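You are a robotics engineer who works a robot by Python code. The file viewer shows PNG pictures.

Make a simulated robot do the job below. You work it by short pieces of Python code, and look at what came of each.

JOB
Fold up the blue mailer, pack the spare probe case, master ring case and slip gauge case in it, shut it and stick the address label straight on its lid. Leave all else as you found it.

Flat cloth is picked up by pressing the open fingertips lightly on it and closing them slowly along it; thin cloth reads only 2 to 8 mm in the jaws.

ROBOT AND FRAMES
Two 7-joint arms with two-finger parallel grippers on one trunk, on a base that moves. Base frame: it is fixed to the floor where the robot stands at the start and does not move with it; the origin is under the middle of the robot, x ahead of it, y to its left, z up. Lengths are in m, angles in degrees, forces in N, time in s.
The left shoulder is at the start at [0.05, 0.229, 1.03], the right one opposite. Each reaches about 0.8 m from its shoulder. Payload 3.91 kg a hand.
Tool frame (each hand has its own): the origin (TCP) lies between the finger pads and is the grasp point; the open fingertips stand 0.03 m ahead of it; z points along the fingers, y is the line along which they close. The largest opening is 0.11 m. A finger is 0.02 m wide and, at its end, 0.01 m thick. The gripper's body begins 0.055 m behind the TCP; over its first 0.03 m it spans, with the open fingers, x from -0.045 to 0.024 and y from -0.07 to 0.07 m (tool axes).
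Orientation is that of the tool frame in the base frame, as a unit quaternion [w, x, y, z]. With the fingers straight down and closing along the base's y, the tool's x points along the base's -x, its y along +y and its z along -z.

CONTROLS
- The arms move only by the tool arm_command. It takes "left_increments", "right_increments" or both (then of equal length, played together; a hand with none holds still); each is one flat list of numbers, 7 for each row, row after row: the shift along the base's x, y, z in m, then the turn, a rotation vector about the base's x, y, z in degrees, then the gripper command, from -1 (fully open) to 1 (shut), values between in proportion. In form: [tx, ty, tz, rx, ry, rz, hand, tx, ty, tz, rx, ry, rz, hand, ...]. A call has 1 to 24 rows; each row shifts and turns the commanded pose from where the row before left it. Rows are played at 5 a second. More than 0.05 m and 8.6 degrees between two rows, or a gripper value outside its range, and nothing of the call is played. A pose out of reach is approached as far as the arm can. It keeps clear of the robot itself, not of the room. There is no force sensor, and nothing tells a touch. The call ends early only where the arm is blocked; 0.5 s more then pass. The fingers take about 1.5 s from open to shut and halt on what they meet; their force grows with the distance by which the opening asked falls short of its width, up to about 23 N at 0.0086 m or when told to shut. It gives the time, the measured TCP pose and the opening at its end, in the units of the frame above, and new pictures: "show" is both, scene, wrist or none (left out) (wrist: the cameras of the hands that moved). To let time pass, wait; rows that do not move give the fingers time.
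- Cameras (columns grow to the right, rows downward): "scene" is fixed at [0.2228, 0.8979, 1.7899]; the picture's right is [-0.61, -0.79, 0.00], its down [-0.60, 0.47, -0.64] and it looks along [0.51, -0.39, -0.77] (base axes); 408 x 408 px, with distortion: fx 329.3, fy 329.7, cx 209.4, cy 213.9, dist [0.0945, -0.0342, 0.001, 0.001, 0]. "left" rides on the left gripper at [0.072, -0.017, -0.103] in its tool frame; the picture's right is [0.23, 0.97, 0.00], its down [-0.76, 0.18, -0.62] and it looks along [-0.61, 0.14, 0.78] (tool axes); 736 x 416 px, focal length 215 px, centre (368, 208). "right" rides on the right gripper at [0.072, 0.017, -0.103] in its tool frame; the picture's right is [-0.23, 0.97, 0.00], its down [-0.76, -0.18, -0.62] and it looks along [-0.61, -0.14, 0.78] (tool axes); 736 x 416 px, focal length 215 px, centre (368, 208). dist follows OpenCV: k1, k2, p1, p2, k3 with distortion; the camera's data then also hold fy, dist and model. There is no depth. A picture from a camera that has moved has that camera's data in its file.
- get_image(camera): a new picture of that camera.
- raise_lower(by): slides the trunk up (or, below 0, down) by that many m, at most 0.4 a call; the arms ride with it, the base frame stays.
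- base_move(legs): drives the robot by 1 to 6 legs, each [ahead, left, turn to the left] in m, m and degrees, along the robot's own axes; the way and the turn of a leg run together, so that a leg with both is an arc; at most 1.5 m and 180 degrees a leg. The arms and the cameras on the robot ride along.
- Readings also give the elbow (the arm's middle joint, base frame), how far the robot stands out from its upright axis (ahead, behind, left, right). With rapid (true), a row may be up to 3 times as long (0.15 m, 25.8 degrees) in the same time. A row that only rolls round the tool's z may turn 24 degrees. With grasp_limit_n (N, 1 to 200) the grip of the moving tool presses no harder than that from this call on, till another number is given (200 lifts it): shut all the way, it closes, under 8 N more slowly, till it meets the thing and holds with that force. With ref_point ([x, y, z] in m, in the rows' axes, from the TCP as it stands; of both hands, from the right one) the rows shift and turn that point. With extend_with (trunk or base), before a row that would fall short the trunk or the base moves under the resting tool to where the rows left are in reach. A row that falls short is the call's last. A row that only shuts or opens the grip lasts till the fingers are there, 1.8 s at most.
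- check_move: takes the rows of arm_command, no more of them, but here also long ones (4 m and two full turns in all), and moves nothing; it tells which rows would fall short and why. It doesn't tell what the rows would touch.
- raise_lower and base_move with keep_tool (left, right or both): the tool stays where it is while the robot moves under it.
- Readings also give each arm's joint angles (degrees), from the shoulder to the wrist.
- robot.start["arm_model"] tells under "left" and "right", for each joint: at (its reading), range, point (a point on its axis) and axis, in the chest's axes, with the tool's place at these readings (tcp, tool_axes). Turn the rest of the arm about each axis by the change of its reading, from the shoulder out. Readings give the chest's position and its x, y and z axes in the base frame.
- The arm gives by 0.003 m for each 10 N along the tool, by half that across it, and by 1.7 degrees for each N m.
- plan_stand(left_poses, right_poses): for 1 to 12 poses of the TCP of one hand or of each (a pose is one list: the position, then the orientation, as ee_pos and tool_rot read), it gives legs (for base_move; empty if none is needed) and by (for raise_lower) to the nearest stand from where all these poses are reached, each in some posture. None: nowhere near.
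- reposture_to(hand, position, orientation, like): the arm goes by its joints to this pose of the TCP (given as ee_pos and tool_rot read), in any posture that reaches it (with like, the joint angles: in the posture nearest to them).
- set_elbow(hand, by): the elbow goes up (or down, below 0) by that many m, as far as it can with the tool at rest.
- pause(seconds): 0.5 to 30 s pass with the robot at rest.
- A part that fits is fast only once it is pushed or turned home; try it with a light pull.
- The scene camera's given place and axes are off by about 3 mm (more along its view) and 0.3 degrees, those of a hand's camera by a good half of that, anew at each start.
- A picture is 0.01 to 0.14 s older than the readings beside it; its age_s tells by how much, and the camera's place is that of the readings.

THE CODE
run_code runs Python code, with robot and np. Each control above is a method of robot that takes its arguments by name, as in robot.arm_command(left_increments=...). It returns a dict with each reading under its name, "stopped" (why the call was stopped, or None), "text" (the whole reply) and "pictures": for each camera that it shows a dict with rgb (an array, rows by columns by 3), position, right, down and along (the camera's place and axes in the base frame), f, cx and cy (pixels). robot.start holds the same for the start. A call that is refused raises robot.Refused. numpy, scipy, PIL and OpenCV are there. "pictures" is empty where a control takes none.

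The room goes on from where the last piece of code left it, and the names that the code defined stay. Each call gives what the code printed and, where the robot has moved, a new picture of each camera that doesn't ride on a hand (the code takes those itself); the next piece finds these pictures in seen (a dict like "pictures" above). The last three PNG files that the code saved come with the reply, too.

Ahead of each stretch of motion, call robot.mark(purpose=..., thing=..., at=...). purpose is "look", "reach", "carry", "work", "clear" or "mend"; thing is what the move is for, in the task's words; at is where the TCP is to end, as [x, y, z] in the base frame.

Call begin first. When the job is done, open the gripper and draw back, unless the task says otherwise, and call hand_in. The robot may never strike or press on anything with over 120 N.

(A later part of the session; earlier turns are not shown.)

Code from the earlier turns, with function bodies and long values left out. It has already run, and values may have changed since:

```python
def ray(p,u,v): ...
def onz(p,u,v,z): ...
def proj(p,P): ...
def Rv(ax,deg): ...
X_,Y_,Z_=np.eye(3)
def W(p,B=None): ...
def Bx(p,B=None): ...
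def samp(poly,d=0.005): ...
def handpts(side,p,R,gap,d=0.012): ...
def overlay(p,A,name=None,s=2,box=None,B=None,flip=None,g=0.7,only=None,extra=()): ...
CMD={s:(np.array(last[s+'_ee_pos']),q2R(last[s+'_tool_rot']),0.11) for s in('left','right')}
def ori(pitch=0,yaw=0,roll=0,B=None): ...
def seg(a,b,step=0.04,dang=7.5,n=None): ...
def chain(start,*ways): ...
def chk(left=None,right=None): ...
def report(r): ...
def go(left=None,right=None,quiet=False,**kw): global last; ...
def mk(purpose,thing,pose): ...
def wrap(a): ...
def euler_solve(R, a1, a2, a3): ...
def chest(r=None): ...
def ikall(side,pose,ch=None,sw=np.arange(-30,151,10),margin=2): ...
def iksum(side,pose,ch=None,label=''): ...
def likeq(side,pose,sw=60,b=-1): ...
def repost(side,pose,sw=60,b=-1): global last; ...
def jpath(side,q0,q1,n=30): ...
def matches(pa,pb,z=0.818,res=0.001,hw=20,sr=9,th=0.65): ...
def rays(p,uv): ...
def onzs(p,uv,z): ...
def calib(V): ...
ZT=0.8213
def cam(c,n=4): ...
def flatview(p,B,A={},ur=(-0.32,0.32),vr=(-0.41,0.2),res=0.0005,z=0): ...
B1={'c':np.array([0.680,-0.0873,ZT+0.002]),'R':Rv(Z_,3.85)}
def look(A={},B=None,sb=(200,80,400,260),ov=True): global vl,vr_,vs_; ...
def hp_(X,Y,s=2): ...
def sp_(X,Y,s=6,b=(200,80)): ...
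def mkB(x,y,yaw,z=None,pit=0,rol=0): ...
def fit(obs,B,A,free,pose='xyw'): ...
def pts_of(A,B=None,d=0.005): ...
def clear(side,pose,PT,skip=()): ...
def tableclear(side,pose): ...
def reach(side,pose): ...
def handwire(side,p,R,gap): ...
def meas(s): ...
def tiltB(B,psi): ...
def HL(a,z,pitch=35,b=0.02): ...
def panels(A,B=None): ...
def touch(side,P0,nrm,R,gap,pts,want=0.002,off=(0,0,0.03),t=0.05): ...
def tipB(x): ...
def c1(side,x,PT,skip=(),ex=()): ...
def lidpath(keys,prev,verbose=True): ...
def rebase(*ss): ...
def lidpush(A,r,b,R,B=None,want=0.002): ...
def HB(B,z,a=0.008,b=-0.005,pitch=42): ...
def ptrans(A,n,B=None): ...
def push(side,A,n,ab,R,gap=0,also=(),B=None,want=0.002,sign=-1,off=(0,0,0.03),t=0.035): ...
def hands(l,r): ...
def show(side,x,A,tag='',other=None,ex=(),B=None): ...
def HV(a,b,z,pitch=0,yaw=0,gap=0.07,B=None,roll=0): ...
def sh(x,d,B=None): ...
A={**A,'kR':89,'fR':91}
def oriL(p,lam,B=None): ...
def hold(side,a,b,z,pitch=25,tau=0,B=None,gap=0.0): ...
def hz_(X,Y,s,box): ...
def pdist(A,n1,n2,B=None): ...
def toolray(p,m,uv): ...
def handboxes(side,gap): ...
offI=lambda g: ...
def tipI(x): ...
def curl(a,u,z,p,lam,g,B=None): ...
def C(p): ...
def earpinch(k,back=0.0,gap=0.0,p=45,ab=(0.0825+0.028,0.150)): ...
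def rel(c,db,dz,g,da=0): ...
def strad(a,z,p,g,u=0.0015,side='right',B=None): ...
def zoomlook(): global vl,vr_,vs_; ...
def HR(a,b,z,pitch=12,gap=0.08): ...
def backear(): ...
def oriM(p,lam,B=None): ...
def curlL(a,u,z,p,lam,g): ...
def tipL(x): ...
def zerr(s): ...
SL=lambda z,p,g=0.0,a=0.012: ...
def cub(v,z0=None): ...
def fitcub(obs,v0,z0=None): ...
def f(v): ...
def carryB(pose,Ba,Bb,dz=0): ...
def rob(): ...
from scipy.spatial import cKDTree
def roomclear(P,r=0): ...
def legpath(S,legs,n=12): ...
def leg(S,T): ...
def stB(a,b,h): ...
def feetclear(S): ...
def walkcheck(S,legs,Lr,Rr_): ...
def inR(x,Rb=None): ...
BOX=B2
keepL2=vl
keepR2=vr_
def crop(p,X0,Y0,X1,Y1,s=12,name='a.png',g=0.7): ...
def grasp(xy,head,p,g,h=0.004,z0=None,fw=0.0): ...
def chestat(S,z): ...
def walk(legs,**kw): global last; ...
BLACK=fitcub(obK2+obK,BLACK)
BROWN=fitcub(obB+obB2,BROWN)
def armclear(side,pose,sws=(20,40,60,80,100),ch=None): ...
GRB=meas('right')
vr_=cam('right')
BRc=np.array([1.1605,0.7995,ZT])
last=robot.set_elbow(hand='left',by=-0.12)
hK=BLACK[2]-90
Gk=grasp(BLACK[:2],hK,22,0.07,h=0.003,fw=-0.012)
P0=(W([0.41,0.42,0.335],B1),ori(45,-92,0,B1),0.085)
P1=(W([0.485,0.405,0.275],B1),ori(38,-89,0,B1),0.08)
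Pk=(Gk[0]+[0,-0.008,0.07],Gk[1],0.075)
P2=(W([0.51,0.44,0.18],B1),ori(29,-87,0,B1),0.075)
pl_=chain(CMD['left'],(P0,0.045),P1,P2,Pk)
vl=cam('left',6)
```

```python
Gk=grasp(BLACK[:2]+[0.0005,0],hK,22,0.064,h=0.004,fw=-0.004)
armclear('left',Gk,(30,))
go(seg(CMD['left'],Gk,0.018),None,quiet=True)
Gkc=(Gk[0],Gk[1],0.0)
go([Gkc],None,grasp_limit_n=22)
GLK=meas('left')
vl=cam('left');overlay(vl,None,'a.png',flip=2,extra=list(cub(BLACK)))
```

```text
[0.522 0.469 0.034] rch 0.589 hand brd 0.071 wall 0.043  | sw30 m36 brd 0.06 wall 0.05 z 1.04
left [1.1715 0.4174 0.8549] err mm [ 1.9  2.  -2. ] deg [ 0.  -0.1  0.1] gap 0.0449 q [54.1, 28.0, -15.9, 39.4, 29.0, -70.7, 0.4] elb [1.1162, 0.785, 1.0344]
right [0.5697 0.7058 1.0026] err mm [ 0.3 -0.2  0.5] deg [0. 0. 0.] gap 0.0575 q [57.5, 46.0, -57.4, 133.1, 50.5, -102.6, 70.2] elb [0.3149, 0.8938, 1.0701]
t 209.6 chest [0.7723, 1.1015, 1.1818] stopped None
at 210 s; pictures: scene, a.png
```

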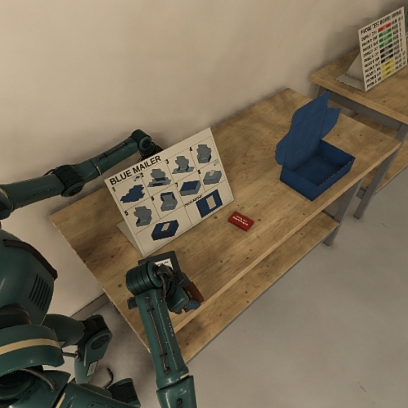

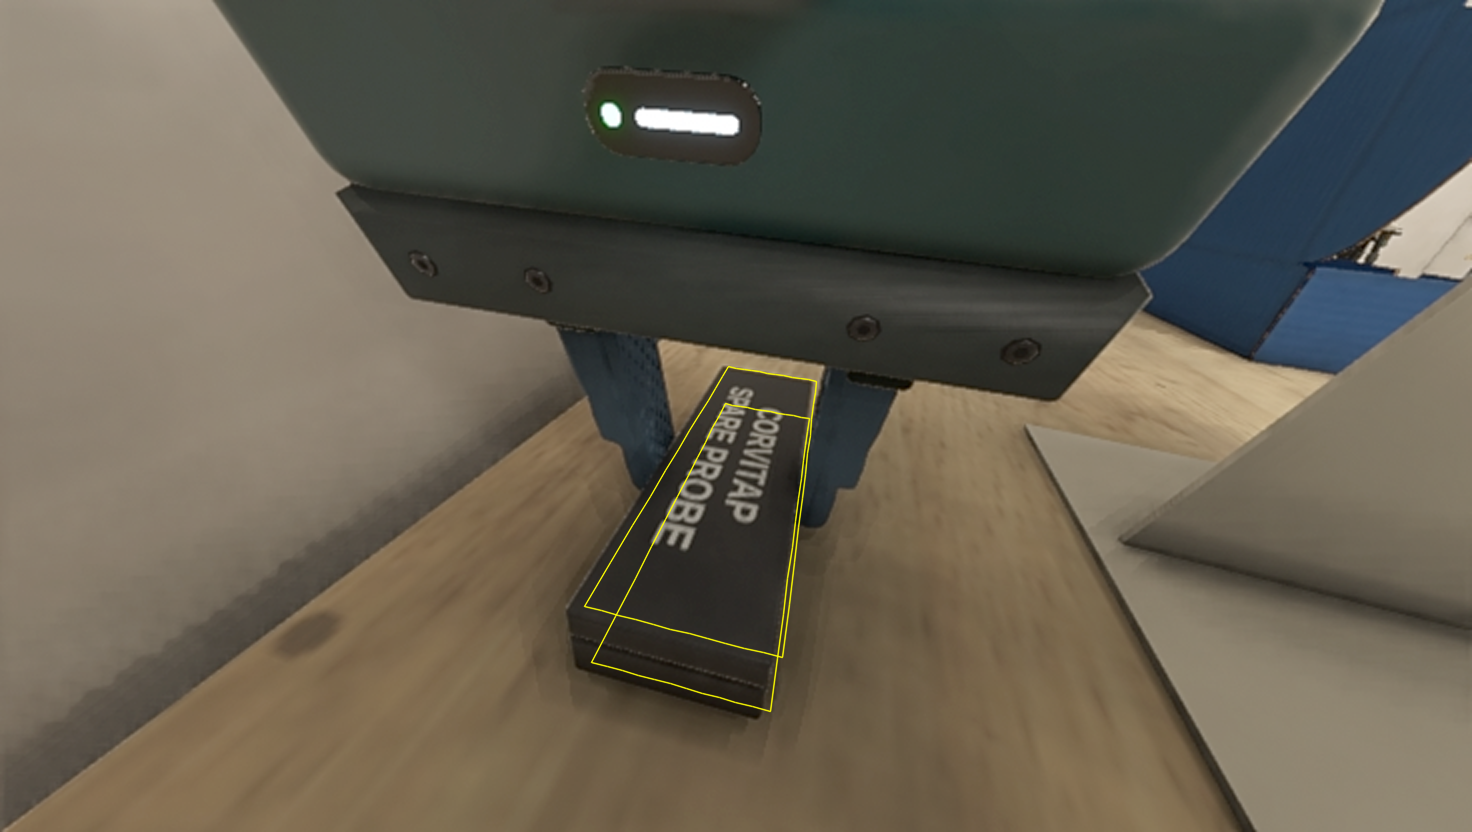

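```python
BKc=np.array([1.173,0.4055,ZT])
def heldpts(v,c,G,pose,d=0.01):
    "points of a case (size v[3:6], yaw v[2], bottom centre c) gripped at pose G, now at pose"
    cb=cub([c[0],c[1],*v[2:6]]);P=np.vstack([samp(cb[0],d),samp(cb[1],d)])
    return ((P-G[0])@G[1])@pose[1].T+pose[0]
K1=(Gkc[0]+[0,0.003,0.04],Gkc[1],0.0)
K2=(W([0.505,0.475,0.19],B1),ori(28,-87,0,B1),0.0)
K3=(W([0.485,0.475,0.31],B1),ori(38,-89,0,B1),0.0)
K4=(W([0.44,0.485,0.365],B1),ori(42,-92,0,B1),0.0)
pl_=chain(Gkc,(K1,0.02),K2,K3,K4)
for x in pl_: armclear('left',x,(30,50));print('     case',{k:round(float(v),3) for k,v in roomclear(heldpts(BLACK,BKc,GLK,x)).items()})
chk(pl_,None)
```

```text
[0.522 0.47  0.047] rch 0.585 hand brd 0.073 wall 0.043  | sw30 m39 brd 0.06 wall 0.05 z 1.04 | sw50 m39 brd 0.09 wall 0.05 z 1.06
     case {'board': 0.1, 'disp': 0.409, 'wall': 0.076}
[0.522 0.471 0.06 ] rch 0.581 hand brd 0.075 wall 0.043  | sw30 m39 brd 0.07 wall 0.05 z 1.04 | sw50 m41 brd 0.09 wall 0.05 z 1.06
     case {'board': 0.102, 'disp': 0.407, 'wall': 0.076}
[0.522 0.472 0.074] rch 0.577 hand brd 0.076 wall 0.043  | sw30 m37 brd 0.07 wall 0.05 z 1.04 | sw50 m42 brd 0.09 wall 0.04 z 1.06
     case {'board': 0.104, 'disp': 0.406, 'wall': 0.076}
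[0.517 0.473 0.112] rch 0.563 hand brd 0.075 wall 0.048  | sw30 m32 brd 0.08 wall 0.06 z 1.04 | sw50 m38 brd 0.09 wall 0.03 z 1.07
     case {'board': 0.103, 'disp': 0.401, 'wall': 0.082}
[0.511 0.474 0.151] rch 0.551 hand brd 0.074 wall 0.054  | sw30 m28 brd 0.08 wall 0.06 z 1.05 | sw50 m35 brd 0.10 wall 0.02 z 1.08
     case {'board': 0.102, 'disp': 0.398, 'wall': 0.088}
[0.505 0.475 0.19 ] rch 0.542 hand brd 0.073 wall 0.060  | sw30 m25 brd 0.08 wall 0.05 z 1.06 | sw50 m32 brd 0.11 wall 0.02 z 1.09
     case {'board': 0.101, 'disp': 0.399, 'wall': 0.094}
[0.5   0.475 0.22 ] rch 0.535 hand brd 0.072 wall 0.065  | sw30 m24 brd 0.09 wall 0.05 z 1.07 | sw50 m31 brd 0.12 wall 0.01 z 1.10
     case {'board': 0.1, 'disp': 0.402, 'wall': 0.1}
[0.495 0.475 0.25 ] rch 0.529 hand brd 0.073 wall 0.070  | sw30 m22 brd 0.09 wall 0.05 z 1.08 | sw50 m30 brd 0.12 wall 0.01 z 1.11
     case {'board': 0.099, 'disp': 0.407, 'wall': 0.106}
[0.49  0.475 0.28 ] rch 0.524 hand brd 0.084 wall 0.075  | sw30 m22 brd 0.09 wall 0.05 z 1.09 | sw50 m29 brd 0.13 wall 0.01 z 1.12
     case {'board': 0.098, 'disp': 0.414, 'wall': 0.112}
[0.485 0.475 0.31 ] rch 0.521 hand brd 0.099 wall 0.080  | sw30 m21 brd 0.10 wall 0.05 z 1.10 | sw50 m28 brd 0.14 wall 0.01 z 1.13
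     case {'board': 0.097, 'disp': 0.423, 'wall': 0.117}
[0.463 0.48  0.338] rch 0.514 hand brd 0.103 wall 0.102  | sw30 m19 brd 0.09 wall 0.06 z 1.11 | sw50 m27 brd 0.14 wall 0.01 z 1.14
     case {'board': 0.082, 'disp': 0.417, 'wall': 0.141}
[0.44  0.485 0.365] rch 0.508 hand brd 0.105 wall 0.122  | sw30 m17 brd 0.09 wall 0.06 z 1.12 | sw50 m25 brd 0.14 wall 0.02 z 1.15
     case {'board': 0.08, 'disp': 0.414, 'wall': 0.162}
every row is in reach
at 210 s; pictures: scene
```

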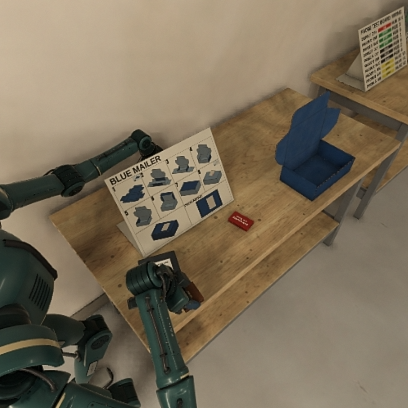

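```python
mk('carry','spare probe case',K4)
go(pl_,None)
print(Bx(last['left_elbow'],B1),last['stands out'])
vl=cam('left');overlay(vl,None,'a.png',flip=2)
for n in ['cub','fitcub']: pass
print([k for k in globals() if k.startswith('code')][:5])
```

```text
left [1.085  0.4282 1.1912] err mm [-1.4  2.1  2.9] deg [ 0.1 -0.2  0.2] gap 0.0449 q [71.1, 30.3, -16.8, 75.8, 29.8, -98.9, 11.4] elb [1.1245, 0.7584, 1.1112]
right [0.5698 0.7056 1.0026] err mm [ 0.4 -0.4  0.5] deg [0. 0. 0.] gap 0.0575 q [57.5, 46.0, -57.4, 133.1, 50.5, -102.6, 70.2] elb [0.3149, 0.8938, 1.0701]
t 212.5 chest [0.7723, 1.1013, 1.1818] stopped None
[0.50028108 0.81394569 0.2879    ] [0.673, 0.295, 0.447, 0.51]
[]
at 212 s; pictures: scene, a.png
```

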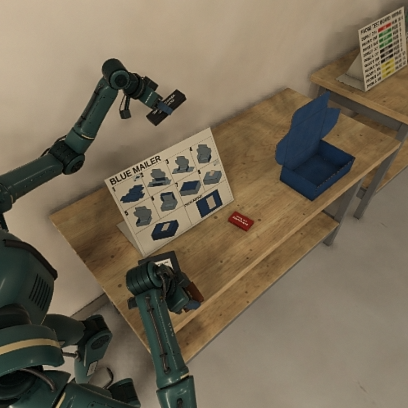

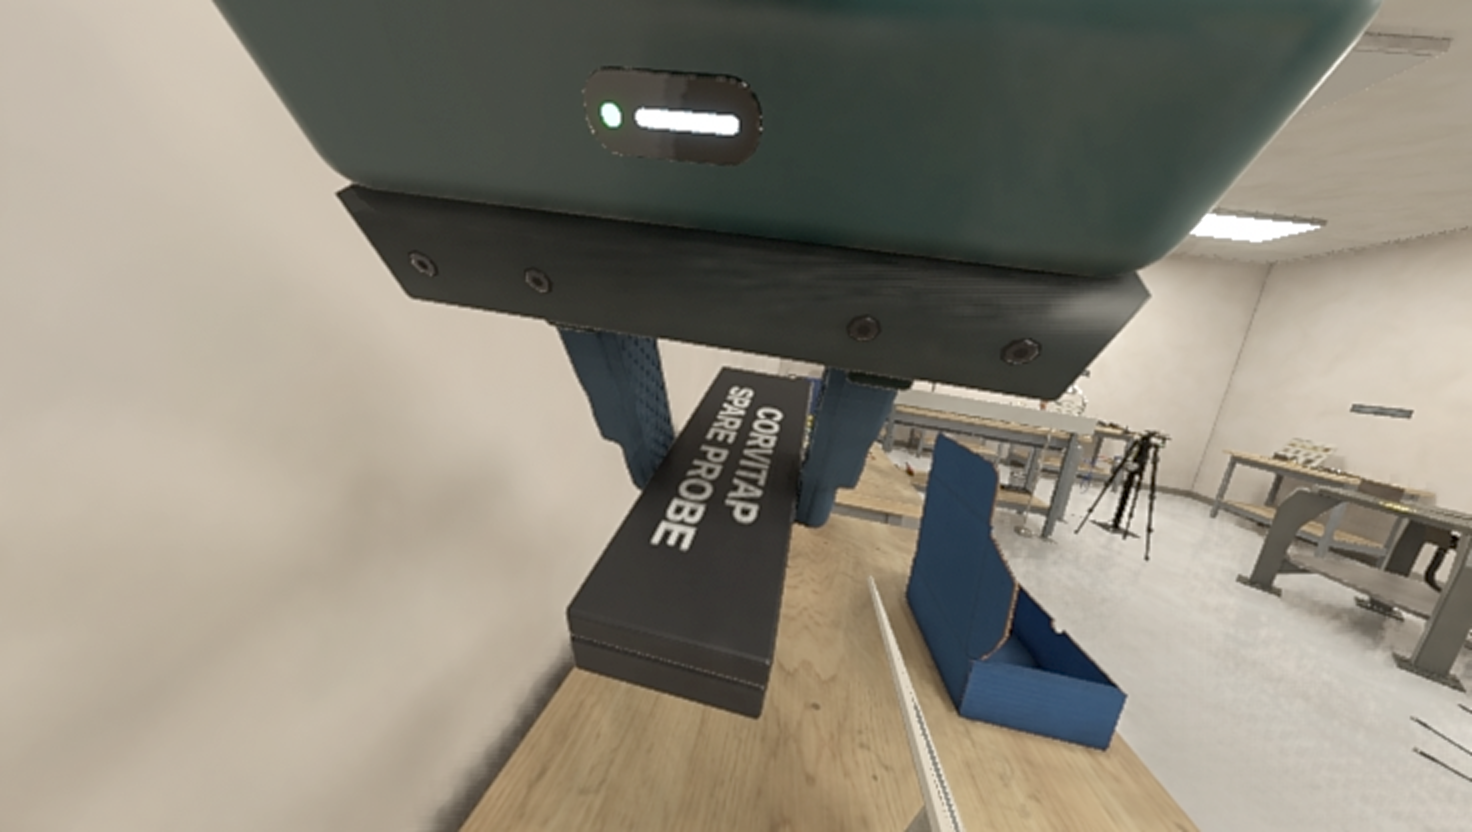

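```python
Rb=rob();relp=lambda x:(Bx(x[0],Rb),Rb['R'].T@x[1],x[2])
Lr_=relp(meas('left'));Rr_2=relp(meas('right'));El=Bx(last['left_elbow'],Rb);Er=Bx(last['right_elbow'],Rb);print(Lr_[0],Rr_2[0])
S0=np.array(last['robot x, y, heading'])
St=[stB(-0.22,1.26,-62),stB(-0.43,0.98,-12),stB(-0.365,0.0,0)]
legs=[leg(a,b) for a,b in zip([S0]+St,St)];print(np.round(legs,3))
TB=cKDTree(np.vstack(list(pts_of(A,BOX,0.01).values())))
for s in legpath(S0,legs,6):
    Bs=mkB(*s,0);l=inR(Lr_,Bs);r=inR(Rr_2,Bs)
    PL=np.vstack([handpts('left',*l,d=0.02),heldpts(BLACK,BKc,GLK,l)]);PR=np.vstack([handpts('right',*r,d=0.02),heldpts(BROWN,BRc,GRB,r)])
    AL=np.linspace(W(El,Bs),l[0]-0.19*l[1][:,2],6);AR=np.linspace(W(Er,Bs),r[0]-0.19*r[1][:,2],6)
    f=lambda o:' '.join('%s %.2f'%kv for kv in o.items())
    print(Bx([s[0],s[1],0],B1)[:2].round(2),round(s[2]-3.85),'feet %.2f'%feetclear(s),'| L',f(roomclear(PL)),'box %.2f'%TB.query(PL)[0].min(),'| arm',f(roomclear(AL,0.055)),'| R',f(roomclear(PR)),'box %.2f'%TB.query(PR)[0].min())
```

```text
[0.64513998 0.37015869 1.1912    ] [ 0.41276059 -0.16685306  1.0026    ]
[[-1.460e-01 -3.790e-01  3.675e+01]
 [ 1.000e-03 -3.610e-01  5.000e+01]
 [ 1.670e-01 -9.700e-01  1.200e+01]]
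[0.17 1.18] -99 feet 0.02 | L board 0.08 disp 0.41 wall 0.12 box 0.36 | arm board 0.08 disp 0.33 wall 0.07 | R board 0.29 disp 0.08 wall 0.61 box 0.61
[0.11 1.21] -93 feet 0.07 | L board 0.09 disp 0.39 wall 0.12 box 0.42 | arm board 0.09 disp 0.32 wall 0.09 | R board 0.30 disp 0.09 wall 0.64 box 0.63
[0.05 1.24] -87 feet 0.09 | L board 0.08 disp 0.37 wall 0.11 box 0.47 | arm board 0.12 disp 0.32 wall 0.12 | R board 0.32 disp 0.10 wall 0.66 box 0.64
[-0.02  1.25] -80 feet 0.11 | L board 0.08 disp 0.36 wall 0.12 box 0.52 | arm board 0.15 disp 0.32 wall 0.15 | R board 0.34 disp 0.12 wall 0.68 box 0.65
[-0.09  1.26] -74 feet 0.13 | L board 0.07 disp 0.34 wall 0.13 box 0.58 | arm board 0.19 disp 0.33 wall 0.17 | R board 0.35 disp 0.13 wall 0.70 box 0.67
[-0.15  1.26] -68 feet 0.15 | L board 0.09 disp 0.33 wall 0.13 box 0.63 | arm board 0.23 disp 0.35 wall 0.20 | R board 0.37 disp 0.14 wall 0.72 box 0.67
[-0.22  1.26] -62 feet 0.17 | L board 0.11 disp 0.32 wall 0.15 box 0.68 | arm board 0.27 disp 0.36 wall 0.23 | R board 0.38 disp 0.16 wall 0.75 box 0.67
[-0.27  1.23] -54 feet 0.17 | L board 0.16 disp 0.34 wall 0.14 box 0.74 | arm board 0.31 disp 0.38 wall 0.25 | R board 0.37 disp 0.14 wall 0.74 box 0.65
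[-0.32  1.19] -45 feet 0.17 | L board 0.21 disp 0.36 wall 0.14 box 0.81 | arm board 0.35 disp 0.39 wall 0.27 | R board 0.35 disp 0.13 wall 0.72 box 0.62
[-0.36  1.14] -37 feet 0.18 | L board 0.26 disp 0.38 wall 0.16 box 0.87 | arm board 0.39 disp 0.40 wall 0.30 | R board 0.34 disp 0.11 wall 0.70 box 0.61
[-0.39  1.09] -29 feet 0.18 | L board 0.32 disp 0.40 wall 0.18 box 0.92 | arm board 0.43 disp 0.41 wall 0.33 | R board 0.32 disp 0.10 wall 0.68 box 0.58
[-0.41  1.04] -20 feet 0.19 | L board 0.37 disp 0.43 wall 0.21 box 0.96 | arm board 0.47 disp 0.42 wall 0.37 | R board 0.30 disp 0.09 wall 0.66 box 0.57
[-0.43  0.98] -12 feet 0.19 | L board 0.43 disp 0.45 wall 0.26 box 0.99 | arm board 0.51 disp 0.43 wall 0.42 | R board 0.28 disp 0.08 wall 0.64 box 0.55
[-0.43  0.82] -10 feet 0.16 | L board 0.30 disp 0.34 wall 0.27 box 0.85 | arm board 0.41 disp 0.31 wall 0.43 | R board 0.27 disp 0.17 wall 0.64 box 0.41
[-0.43  0.65] -8 feet 0.16 | L board 0.18 disp 0.27 wall 0.28 box 0.72 | arm board 0.33 disp 0.22 wall 0.44 | R board 0.26 disp 0.29 wall 0.63 box 0.28
[-0.42  0.49] -6 feet 0.16 | L board 0.11 disp 0.25 wall 0.28 box 0.58 | arm board 0.30 disp 0.18 wall 0.44 | R board 0.25 disp 0.42 wall 0.61 box 0.14
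[-0.41  0.32] -4 feet 0.15 | L board 0.11 disp 0.26 wall 0.28 box 0.45 | arm board 0.29 disp 0.19 wall 0.44 | R board 0.30 disp 0.55 wall 0.59 box 0.07
[-0.39  0.16] -2 feet 0.14 | L board 0.11 disp 0.31 wall 0.27 box 0.33 | arm board 0.28 disp 0.27 wall 0.43 | R board 0.40 disp 0.69 wall 0.57 box 0.07
[-0.37 -0.  ] 0 feet 0.12 | L board 0.10 disp 0.41 wall 0.26 box 0.21 | arm board 0.27 disp 0.37 wall 0.42 | R board 0.51 disp 0.83 wall 0.54 box 0.05
at 212 s; pictures: none, as the robot has not moved
```

```python
St=[stB(-0.22,1.26,-62),stB(-0.44,0.98,-12),stB(-0.372,0.0,0)]
legs=[leg(a,b) for a,b in zip([S0]+St,St)]
mk('carry','spare probe case and master ring case',inR(Lr_,mkB(*St[-1],0)))
walk(legs)
look(A,BOX)
```

```text
left [0.9083 0.284  1.1896] err mm [0. 0. 0.] deg [0. 0. 0.] gap 0.0449 q [71.0, 30.3, -16.8, 75.8, 29.8, -98.9, 11.4] elb [0.5761, 0.2814, 1.1149]
right [ 0.6979 -0.2618  1.0028] err mm [0. 0. 0.] deg [0. 0. 0.] gap 0.0575 q [57.5, 46.0, -57.4, 133.1, 50.5, -102.6, 70.2] elb [0.541, -0.5404, 1.0693]
t 228.2 chest [0.28, -0.1095, 1.1827] stopped None
stand [ 0.2802 -0.1115  2.1   ] [-0.401  0.003] -1.8 feet 0.152 [0.673, 0.295, 0.447, 0.51]
at 228 s; pictures: scene, a.png, b.png, c.png
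```

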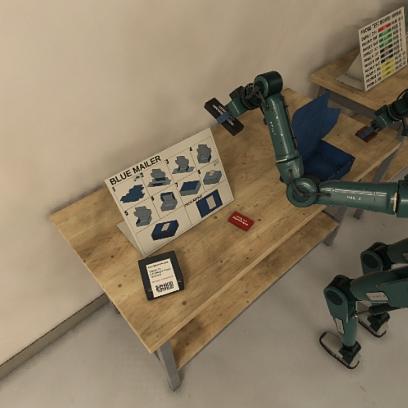

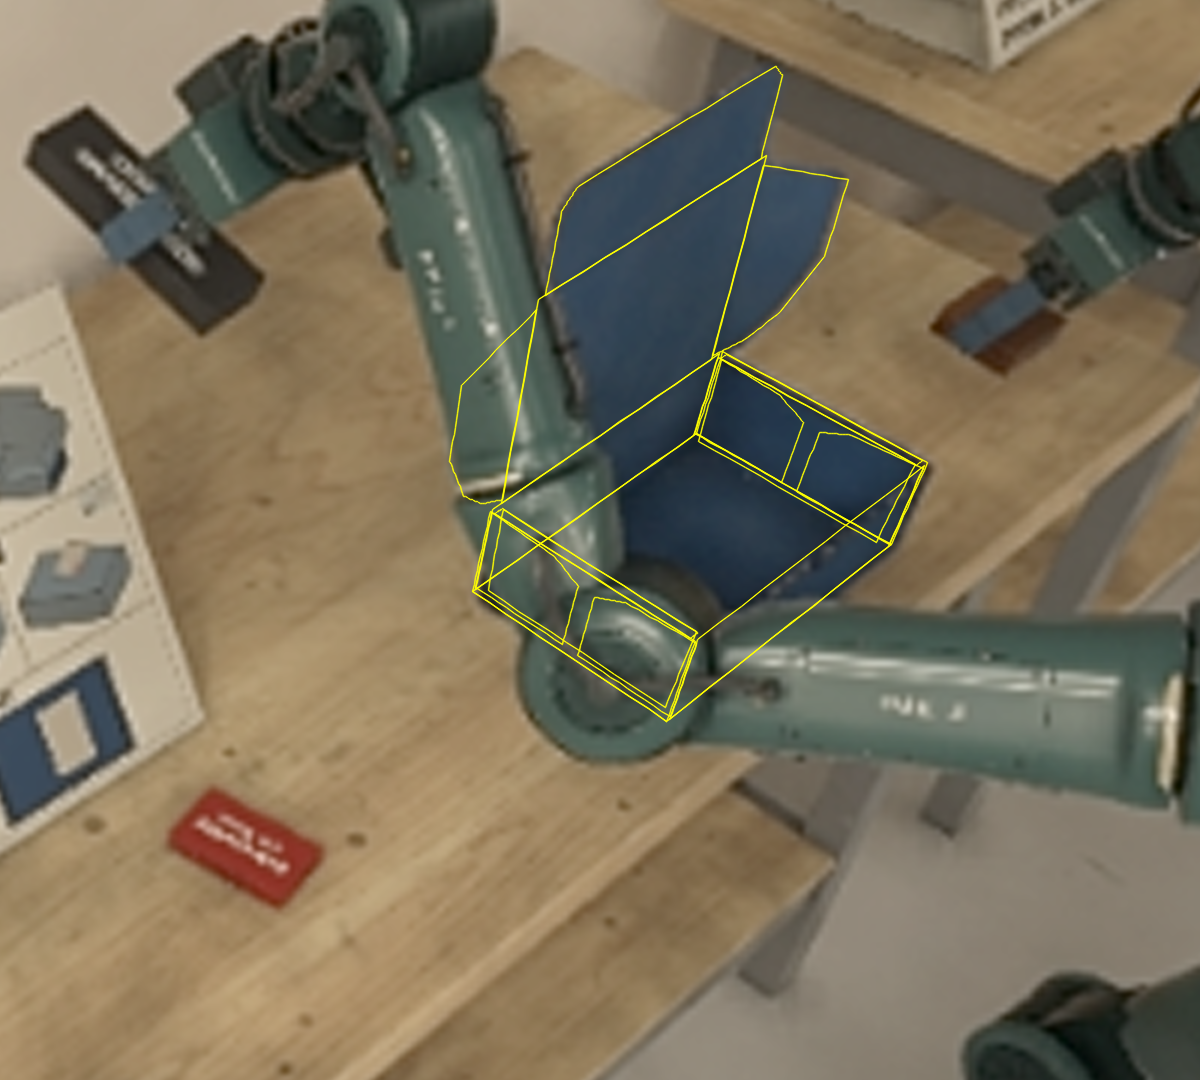

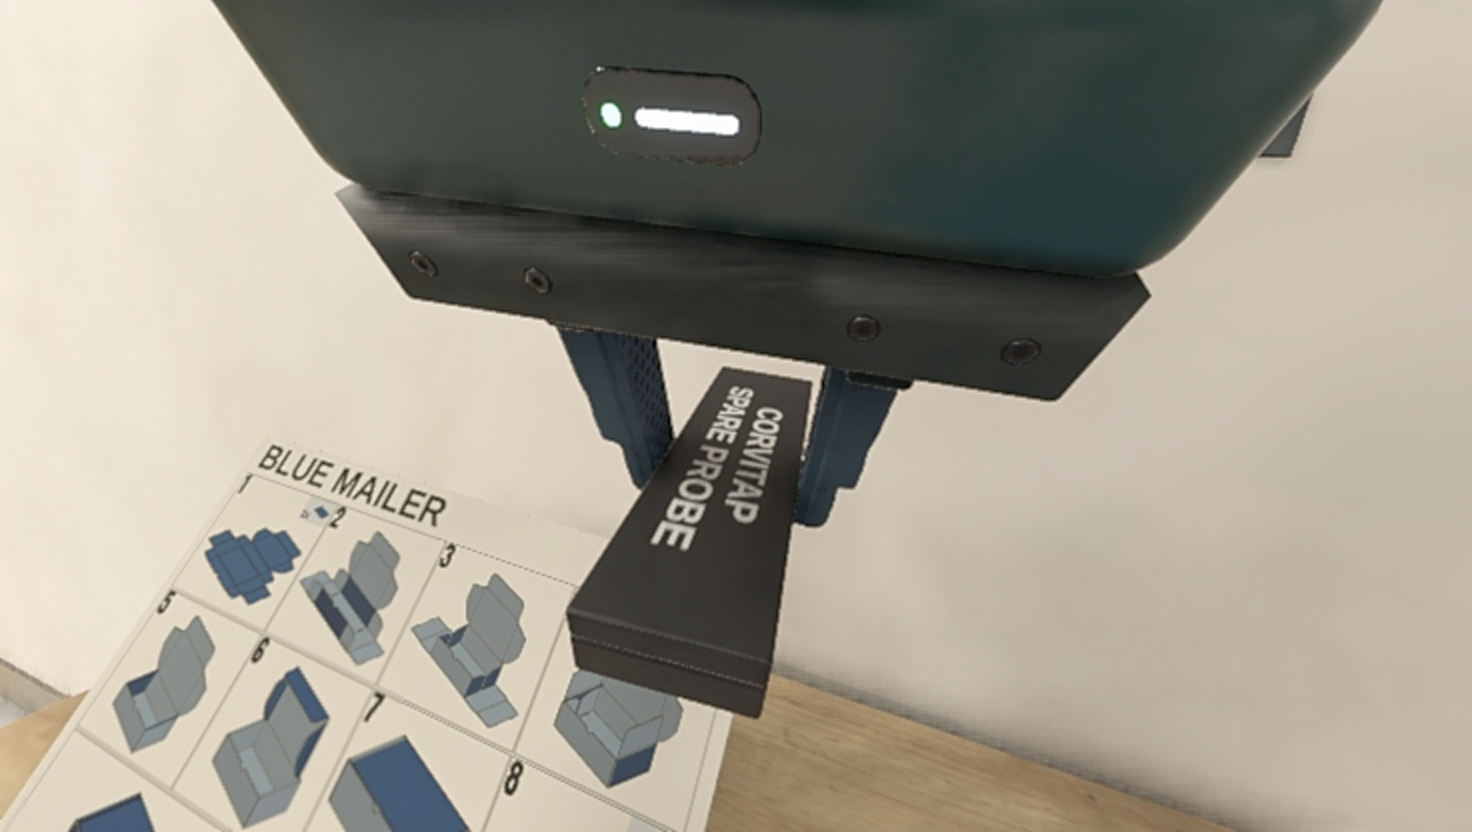

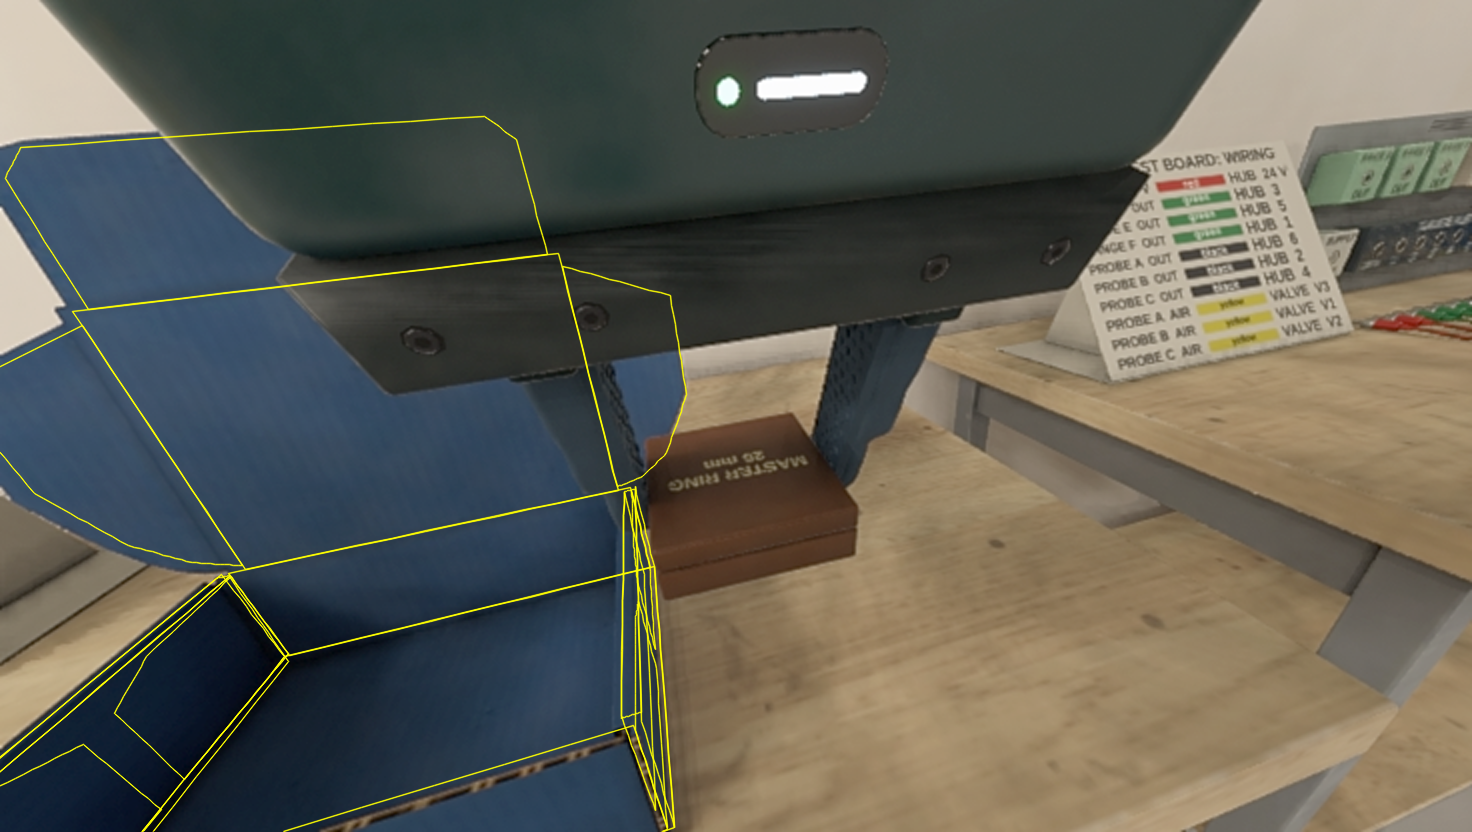

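```python
keepR4=cam('right',8)
cA=crop(keepL2,660,320,1130,720,5,'a.png',0.55)
cB=crop(keepR2,40,230,760,832,4,'b.png',0.55)
cC=crop(keepR4,0,110,720,832,3,'c.png',0.55)
```

```text
a.png (171, 56, 406, 256)
b.png (356, 0, 716, 301)
c.png (376, 0, 736, 361)
at 228 s; pictures: a.png, b.png, c.png
```

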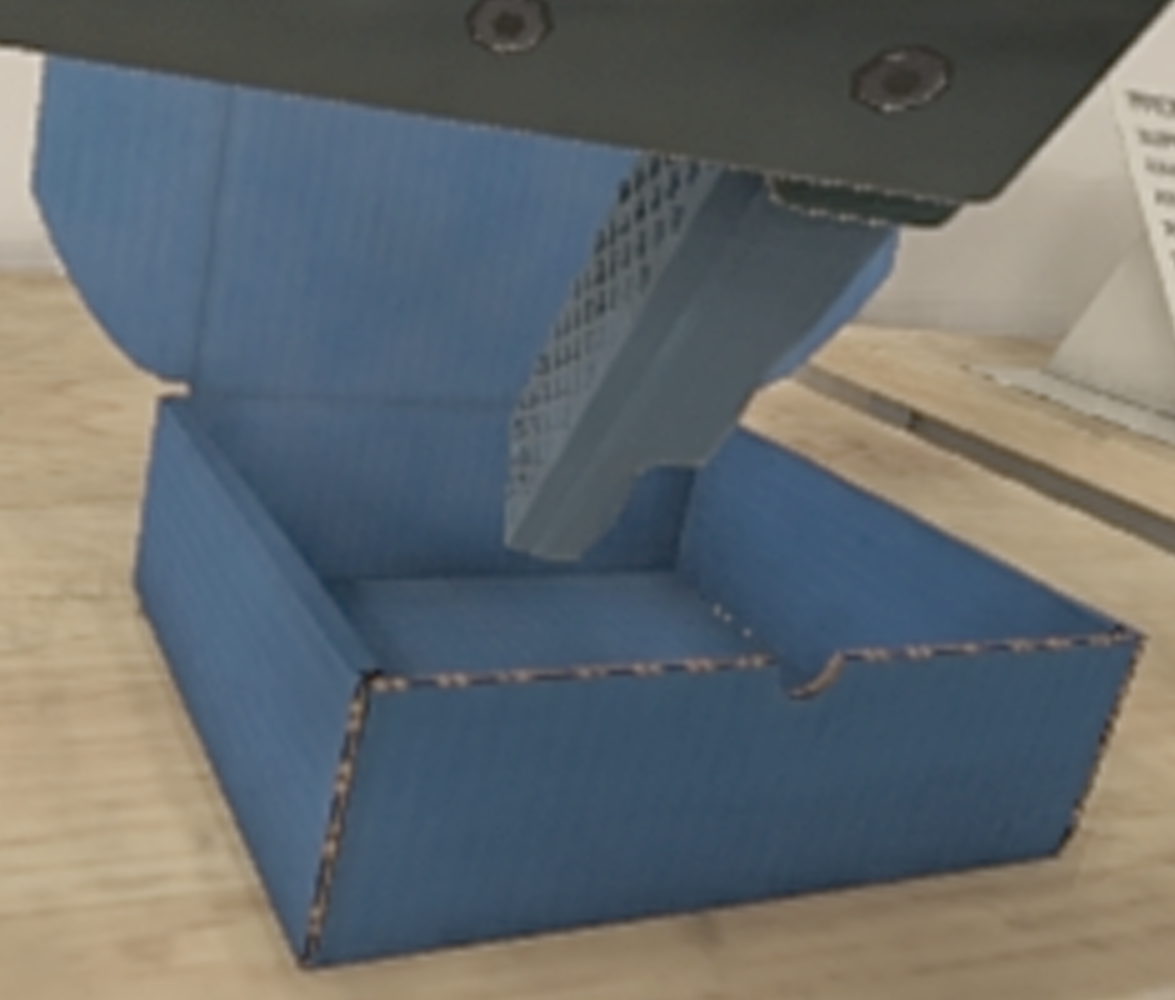

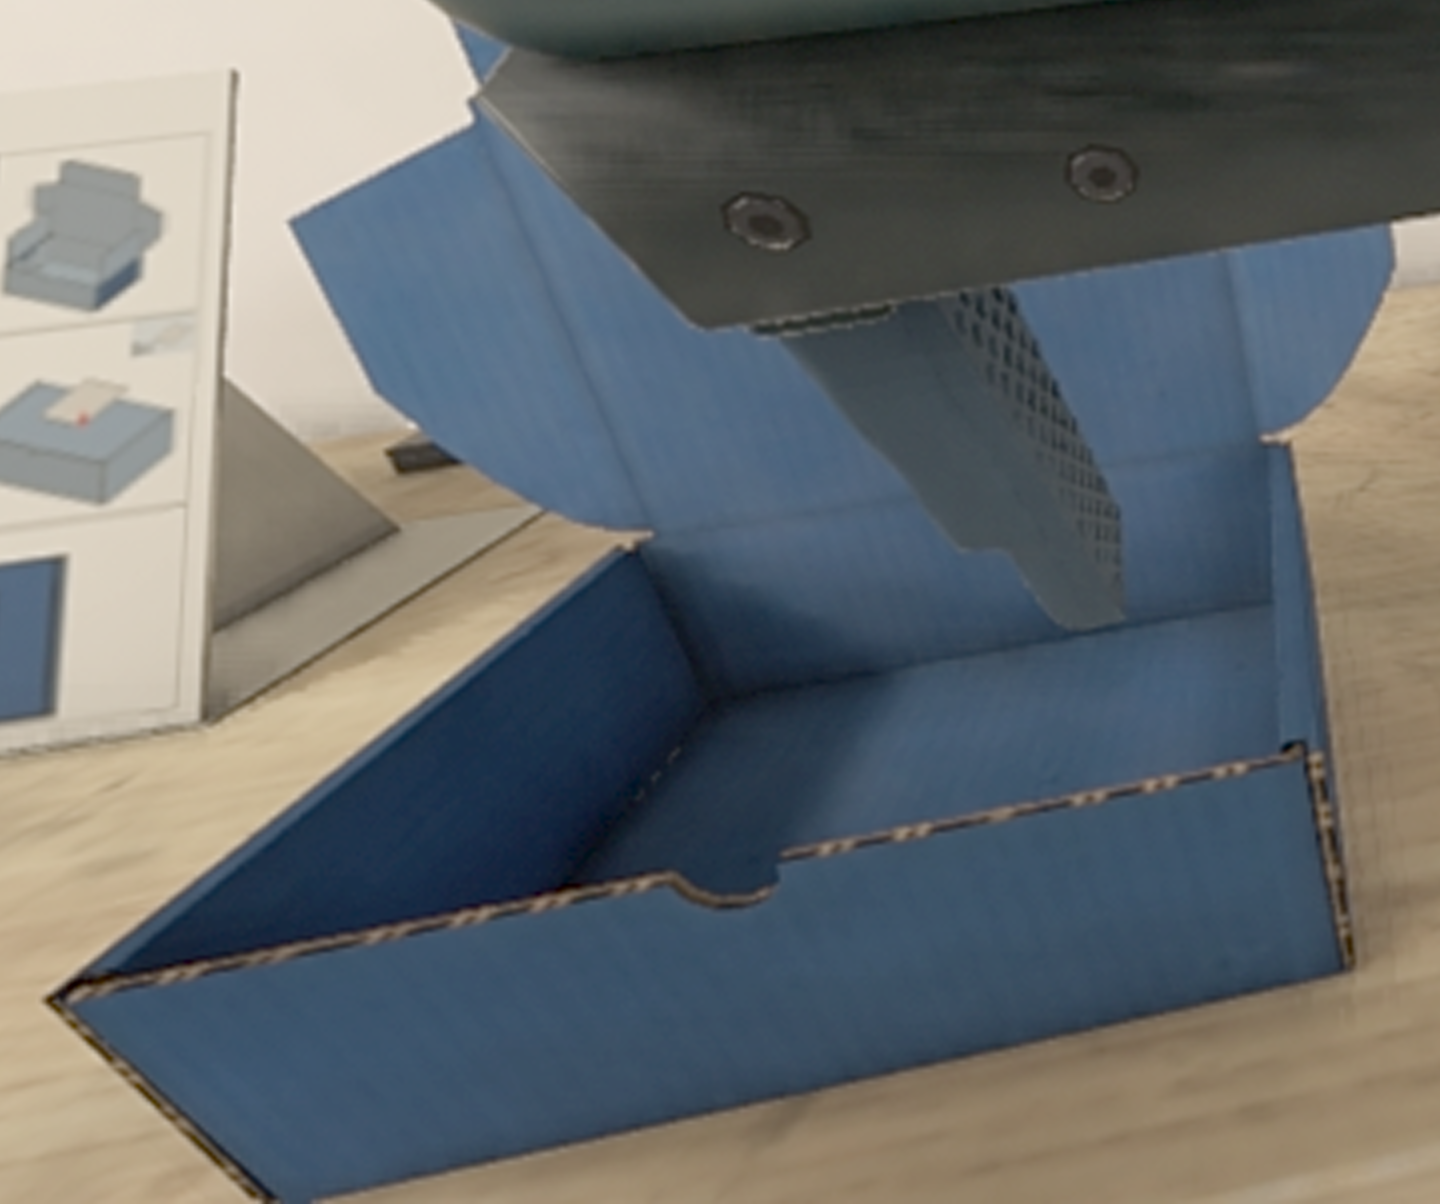

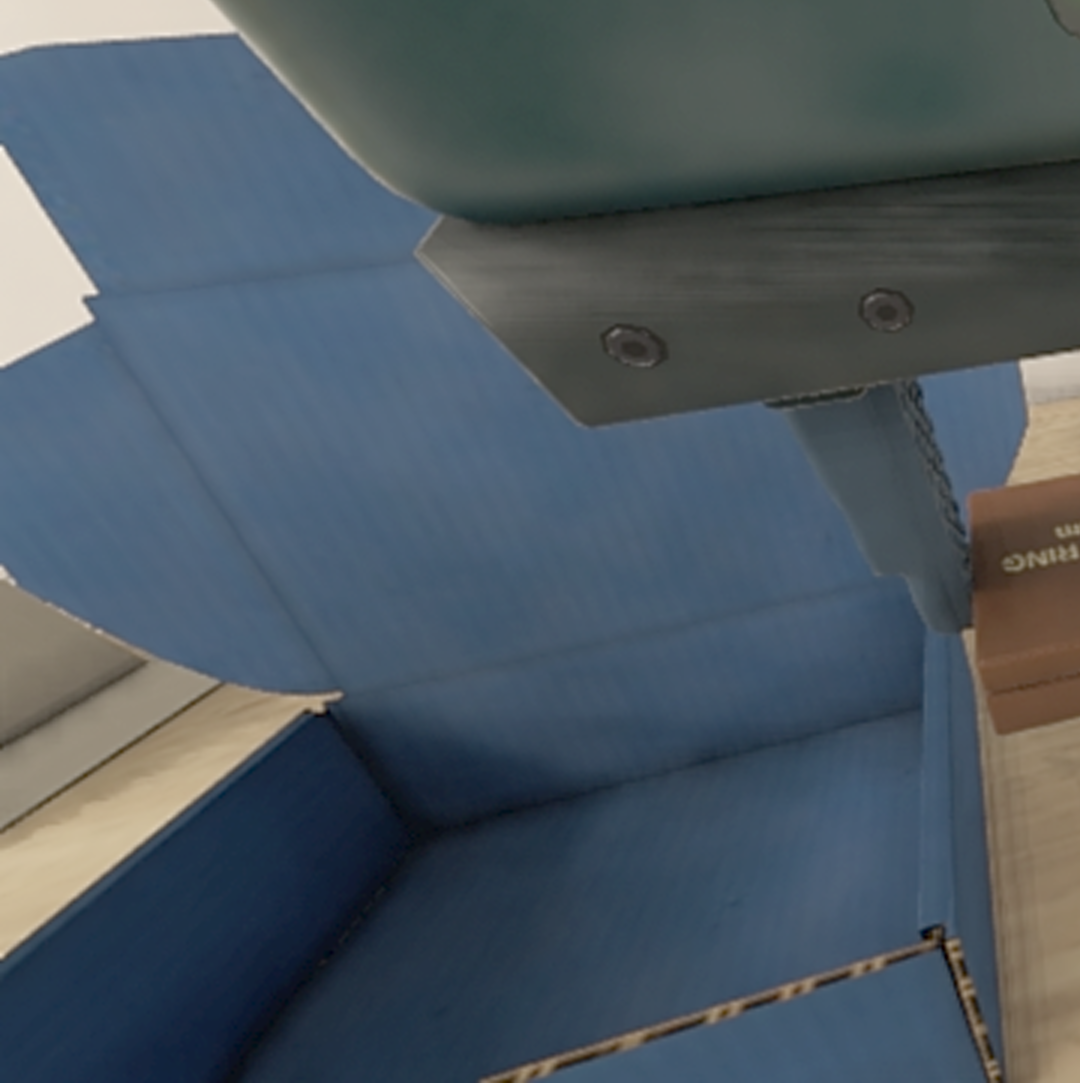

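```python
PA=lambda u:(keepL2,hz_(*u,5,cA));PB=lambda u:(keepR2,hz_(*u,4,cB));PC=lambda u:(keepR4,hz_(*u,3,cC))
def tri2(obs):
    Ms=np.zeros((3,3));v=np.zeros(3)
    for p,u in obs:
        dd=ray(p,*u);dd=dd/np.linalg.norm(dd);M=np.eye(3)-np.outer(dd,dd);Ms+=M;v+=M@p['position']
    X=np.linalg.solve(Ms,v);return X,[round(float(np.linalg.norm(proj(p,X)[0]-u)),1) for p,u in obs]
F={'FLT':[PA((357,680)),PB((47,998))],'FRT':[PA((1145,637)),PB((1322,757)),PC((958,942))],'FRB':[PA((1062,853)),PB((1355,968))],'BLT':[PA((160,397)),PB((617,548)),PC((305,712))],
'nL':[PA((778,667)),PB((672,882))],'nR':[PA((845,660)),PB((783,860))],'dL71':[PA((32,185)),PB((375,388))],'hingeL':[PA((192,390)),PB((655,530)),PC((342,692))],'dR71':[PA((893,275)),PB((1393,265)),PC((1028,422))]}
for k,ob_ in F.items(): X,e=tri2(ob_);print(k,(Bx(X)*1000).round(1),e)
for k,(p,u),z in [('FLB',PA((300,967)),0),('FRB',PA((1062,853)),0),('FRB',PB((1355,968)),0),('BLB',PA((135,597)),0),('inBL',PB((712,700)),.003),('inBL',PC((415,840)),.003),('inBR',PA((675,568)),.003)]:
    print(k,(Bx(onz(p,*u,ZT+z))*1000).round(1))
def onplane(p,u,P0,n): dd=ray(p,*u);return p['position']+dd*((P0-p['position'])@n)/(dd@n)
for k,(p,u) in [('lidTL',PB((470,97))),('lidTL',PC((83,297))),('root',PB((473,122))),('root',PC((93,320))),('d129',PB((288,222))),('d71',PB((375,388))),('d71',PA((32,185))),('tucktop',PC((35,45))),('tucktop',PC((240,33))),('crease',PC((410,260))),('hinge',PC((342,692))),('hinge',PC((880,580))),('hingeR',PB((1262,440))),('creaseR',PB((1228,255))),('creaseL',PA((232,90)))]:
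    print(k,[(Bx(onplane(p,u,W([a_,0,0.0735]),BOX['R']@Rv(Y_,t)@X_))*1000).round(1).tolist() for a_,t in((0.080,0),(0.080,2))])
```

```text
FLT [-87.9 129.   74.5] [0.1, 0.1]
FRT [ -86.8 -125.5   72.8] [0.2, 1.1, 1.5]
FRB [ -85.3 -125.4   -1.8] [0.3, 0.4]
BLT [ 76.3 129.9  73.9] [0.1, 0.8, 1.1]
nL [-88.2  12.7  72.7] [0.9, 1.3]
nR [-87.8  -9.6  72.9] [0.7, 0.9]
dL71 [ 83.8 183.  145.6] [0.1, 0.1]
hingeL [ 79.4 117.4  76.9] [0.5, 1.1, 1.2]
dR71 [  57.6 -171.2  146. ] [0.7, 0.8, 0.6]
FLB [-86.8 128.6  -2. ]
FRB [ -85.5 -125.5   -2. ]
FRB [ -84.8 -125.4   -2. ]
BLB [ 70.2 130.5  -2. ]
inBL [ 75.4 121.9   1. ]
inBL [ 70.5 122.6   1. ]
inBR [  75.9 -117.9    1. ]
lidTL [[80.0, 109.0, 234.6], [85.6, 113.3, 234.8]]
lidTL [[80.0, 109.7, 233.7], [85.6, 115.1, 233.6]]
root [[80.0, 111.5, 227.3], [85.4, 115.7, 227.3]]
root [[80.0, 111.3, 226.8], [85.3, 116.6, 226.6]]
d129 [[80.0, 176.4, 203.9], [84.5, 180.8, 203.6]]
d71 [[80.0, 179.2, 146.8], [82.5, 181.7, 146.1]]
d71 [[80.0, 183.7, 146.1], [82.5, 183.2, 145.7]]
tucktop [[80.0, 81.2, 298.7], [87.9, 88.1, 300.5]]
tucktop [[80.0, 33.7, 298.4], [87.9, 39.2, 300.2]]
crease [[80.0, 21.5, 233.2], [85.6, 25.1, 233.2]]
hinge [[80.0, 119.3, 76.3], [80.1, 119.4, 76.3]]
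hinge [[80.0, -93.3, 75.4], [80.1, -93.3, 75.3]]
hingeR [[80.0, -113.7, 76.4], [80.1, -113.7, 76.4]]
creaseR [[80.0, -113.2, 153.4], [82.8, -113.0, 152.8]]
creaseL [[80.0, 118.9, 185.3], [83.9, 117.6, 185.0]]
at 228 s; pictures: none, as the robot has not moved
```

```python
c_=W([-0.0027,0.002,0]);BOX=mkB(c_[0],c_[1],4.1);A['lid']=-2.5;A['k']=90
def movecam(p,Ga,Gb):
    q=dict(p);Rr=Gb[1]@Ga[1].T;q['position']=Rr@(p['position']-Ga[0])+Gb[0]
    for k in('right','down','along'): q[k]=Rr@p[k]
    return q
pk=movecam(vl,meas('left'),GLK);pb=movecam(vr_,meas('right'),GRB)
vK=fitcub([(pk,3,1,hp_(568,605)),(pk,0,1,hp_(770,659)),(pk,3,0,hp_(575,668)),(pk,0,0,hp_(760,717)),(pk,2,1,hp_(725,366)),(pk,1,1,hp_(812,381))],BLACK)
vB=fitcub([(pb,3,1,hp_(654,553)),(pb,0,1,hp_(857,509)),(pb,3,0,hp_(665,599)),(pb,0,0,hp_(855,554)),(pb,2,1,hp_(646,439)),(pb,1,1,hp_(793,413))],BROWN)
for v,G in((vK,GLK),(vB,GRB)): print(((np.array([v[0],v[1],ZT])-G[0])@G[1]*1000).round(1))
```

```text
[1.174  0.4052 7.0907 0.043  0.1342 0.0221] [0.4 0.3 1.7 1.  1.3 0.5]
[1.16010e+00 8.00400e-01 3.00216e+01 5.70000e-02 5.72000e-02 1.81000e-02] [0.3 0.5 0.2 0.3 0.5 0.4]
[ 1.1  0.8 35.8]
[ 6.9  0.4 35.6]
at 228 s; pictures: none, as the robot has not moved
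```

```python
def placepose(v,G,head0,a,b,dz=0.0,gap=0.0,head=0):
    c=np.array([v[0],v[1],ZT]);byaw=np.degrees(np.arctan2(BOX['R'][1,0],BOX['R'][0,0]));Rz=Rv(Z_,byaw+head-head0)
    return (W([a,b,0.0015+dz])+Rz@(G[0]-c),Rz@G[1],gap)
vK[3]=0.045;vK[4]=0.137
QK=placepose(vK,GLK,vK[2]-90,0.004,0.058)
QB=placepose(vB,GRB,vB[2]-90,0.043,-0.064)
PT=pts_of(A,BOX,0.005);TB={n:cKDTree(v) for n,v in PT.items()}
def caseclear(v,G,x):
    P=heldpts(v,[v[0],v[1],ZT],G,x,0.005);o=sorted((round(float(t.query(P)[0].min())*1000),n) for n,t in TB.items());return o[:3],round(roomclear(P)['board'],2)
W1=(W([0.0,0.25,0.29]),ori(32,0,0),0.0);W2=(W([-0.02,0.10,0.175]),ori(24,0,0),0.0);W3=sh(QK,[-0.004,0,0.095])
pl_=chain(CMD['left'],W1,W2,(W3,0.03))
for x in pl_+seg(W3,QK,0.03): show('left',x,A,'L');print('      ',caseclear(vK,GLK,x))
chk(pl_+seg(W3,QK,0.03),None)
show('right',(QB[0],QB[1],0.066),A,'R',other=W1);print(caseclear(vB,GRB,QB))
```

```text
L [0.163 0.337 0.331] g0.000 | fing dL:tip- 203 | body tuck:body 189 | rch 0.48 tbl 0.326 hand 0.425
       ([(168, 'dL'), (205, 'tuck'), (211, 'lid')], np.float64(0.1))
L [0.133 0.32  0.317] g0.000 | fing dL:tip- 174 | body tuck:body 171 | rch 0.45 tbl 0.313 hand 0.403
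       ([(148, 'dL'), (189, 'tuck'), (192, 'lid')], np.float64(0.11))
L [0.104 0.302 0.304] g0.000 | fing dL:tip- 148 | body tuck:body 159 | rch 0.42 tbl 0.300 hand 0.382
       ([(133, 'dL'), (173, 'tuck'), (176, 'lid')], np.float64(0.12))
L [0.075 0.285 0.291] g0.000 | fing dL:tip- 128 | body tuck:body 151 | rch 0.39 tbl 0.287 hand 0.361
       ([(118, 'dL'), (156, 'tuck'), (159, 'lid')], np.float64(0.14))
L [0.045 0.267 0.278] g0.000 | fing dL:tip- 117 | body tuck:body 144 | rch 0.36 tbl 0.274 hand 0.336
       ([(102, 'dL'), (139, 'tuck'), (141, 'lid')], np.float64(0.16))
L [0.016 0.25  0.265] g0.000 | fing dL:tip- 111 | body tuck:body 144 | rch 0.34 tbl 0.261 hand 0.313
       ([(84, 'dL'), (121, 'lid'), (121, 'tuck')], np.float64(0.19))
L [0.011 0.22  0.241] g0.000 | fing dL:tip- 87 | body tuck:body 122 | rch 0.33 tbl 0.238 hand 0.281
       ([(48, 'dL'), (86, 'lid'), (91, 'tuck')], np.float64(0.19))
L [0.006 0.19  0.218] g0.000 | fing dL:tip- 76 | body tuck:bodb 104 | rch 0.33 tbl 0.215 hand 0.249
       ([(18, 'dL'), (55, 'lid'), (62, 'tuck')], np.float64(0.2))
L [0.002 0.16  0.194] g0.000 | fing dL:tip- 77 | body tuck:bodb 91 | rch 0.34 tbl 0.192 hand 0.218
       ([(16, 'dL'), (29, 'lid'), (39, 'tuck')], np.float64(0.22))
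L [-0.003  0.13   0.171] g0.000 | fing dL:tip+ 81 | body tuck:bodb 89 | rch 0.34 tbl 0.169 hand 0.187
       ([(20, 'dL'), (20, 'lid'), (46, 'tuck')], np.float64(0.23))
L [-0.008  0.1    0.148] g0.000 | fing sL:tip+ 70 | body tuck:bodb 90 | rch 0.35 tbl 0.146 hand 0.156
       ([(23, 'dL'), (23, 'lid'), (65, 'iL')], np.float64(0.26))
L [-0.006  0.086  0.132] g0.000 | fing iL:tip+ 59 | body lid:bodb 86 | rch 0.36 tbl 0.131 hand 0.142
       ([(21, 'dL'), (21, 'lid'), (52, 'iL')], np.float64(0.26))
L [-0.003  0.071  0.117] g0.000 | fing iL:tip+ 54 | body lid:bodb 82 | rch 0.38 tbl 0.116 hand 0.127
       ([(18, 'lid'), (26, 'dL'), (39, 'f')], np.float64(0.27))
L [-0.001  0.057  0.102] g0.000 | fing iL:tip+ 57 | body lid:bodb 78 | rch 0.39 tbl 0.101 hand 0.114
       ([(15, 'lid'), (27, 'f'), (27, 'k')], np.float64(0.28))
L [-0.     0.057  0.079] g0.000 | fing iL:tip+ 51 | body iL:body 74 | rch 0.39 tbl 0.077 hand 0.119
       ([(13, 'k'), (13, 'lid'), (15, 'f')], np.float64(0.28))
L [0.001 0.057 0.055] g0.000 | fing iL:fin+ 47 | body iL:body 51 | rch 0.40 tbl 0.053 hand 0.126
       ([(12, 'k'), (12, 'lid'), (16, 'f')], np.float64(0.27))
L [0.002 0.057 0.031] g0.000 | fing base:tip- 27 | body iL:body 27 | rch 0.41 tbl 0.029 hand 0.125
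       ([(11, 'k'), (17, 'f'), (25, 'base')], np.float64(0.27))
L [0.003 0.057 0.007] g0.000 | fing base:tip- 4 | body sL:body 4 | rch 0.41 tbl 0.006 hand 0.126
       ([(2, 'base'), (10, 'k'), (18, 'f')], np.float64(0.27))
every row is in reach
R [ 0.047 -0.064  0.009] g0.066 | fing base:tip+ 6 | body oR:body 5 | rch 0.46 tbl 0.008 hand 0.219
([(2, 'base'), (11, 'k'), (26, 'iR')], np.float64(0.38))
at 228 s; pictures: scene
```

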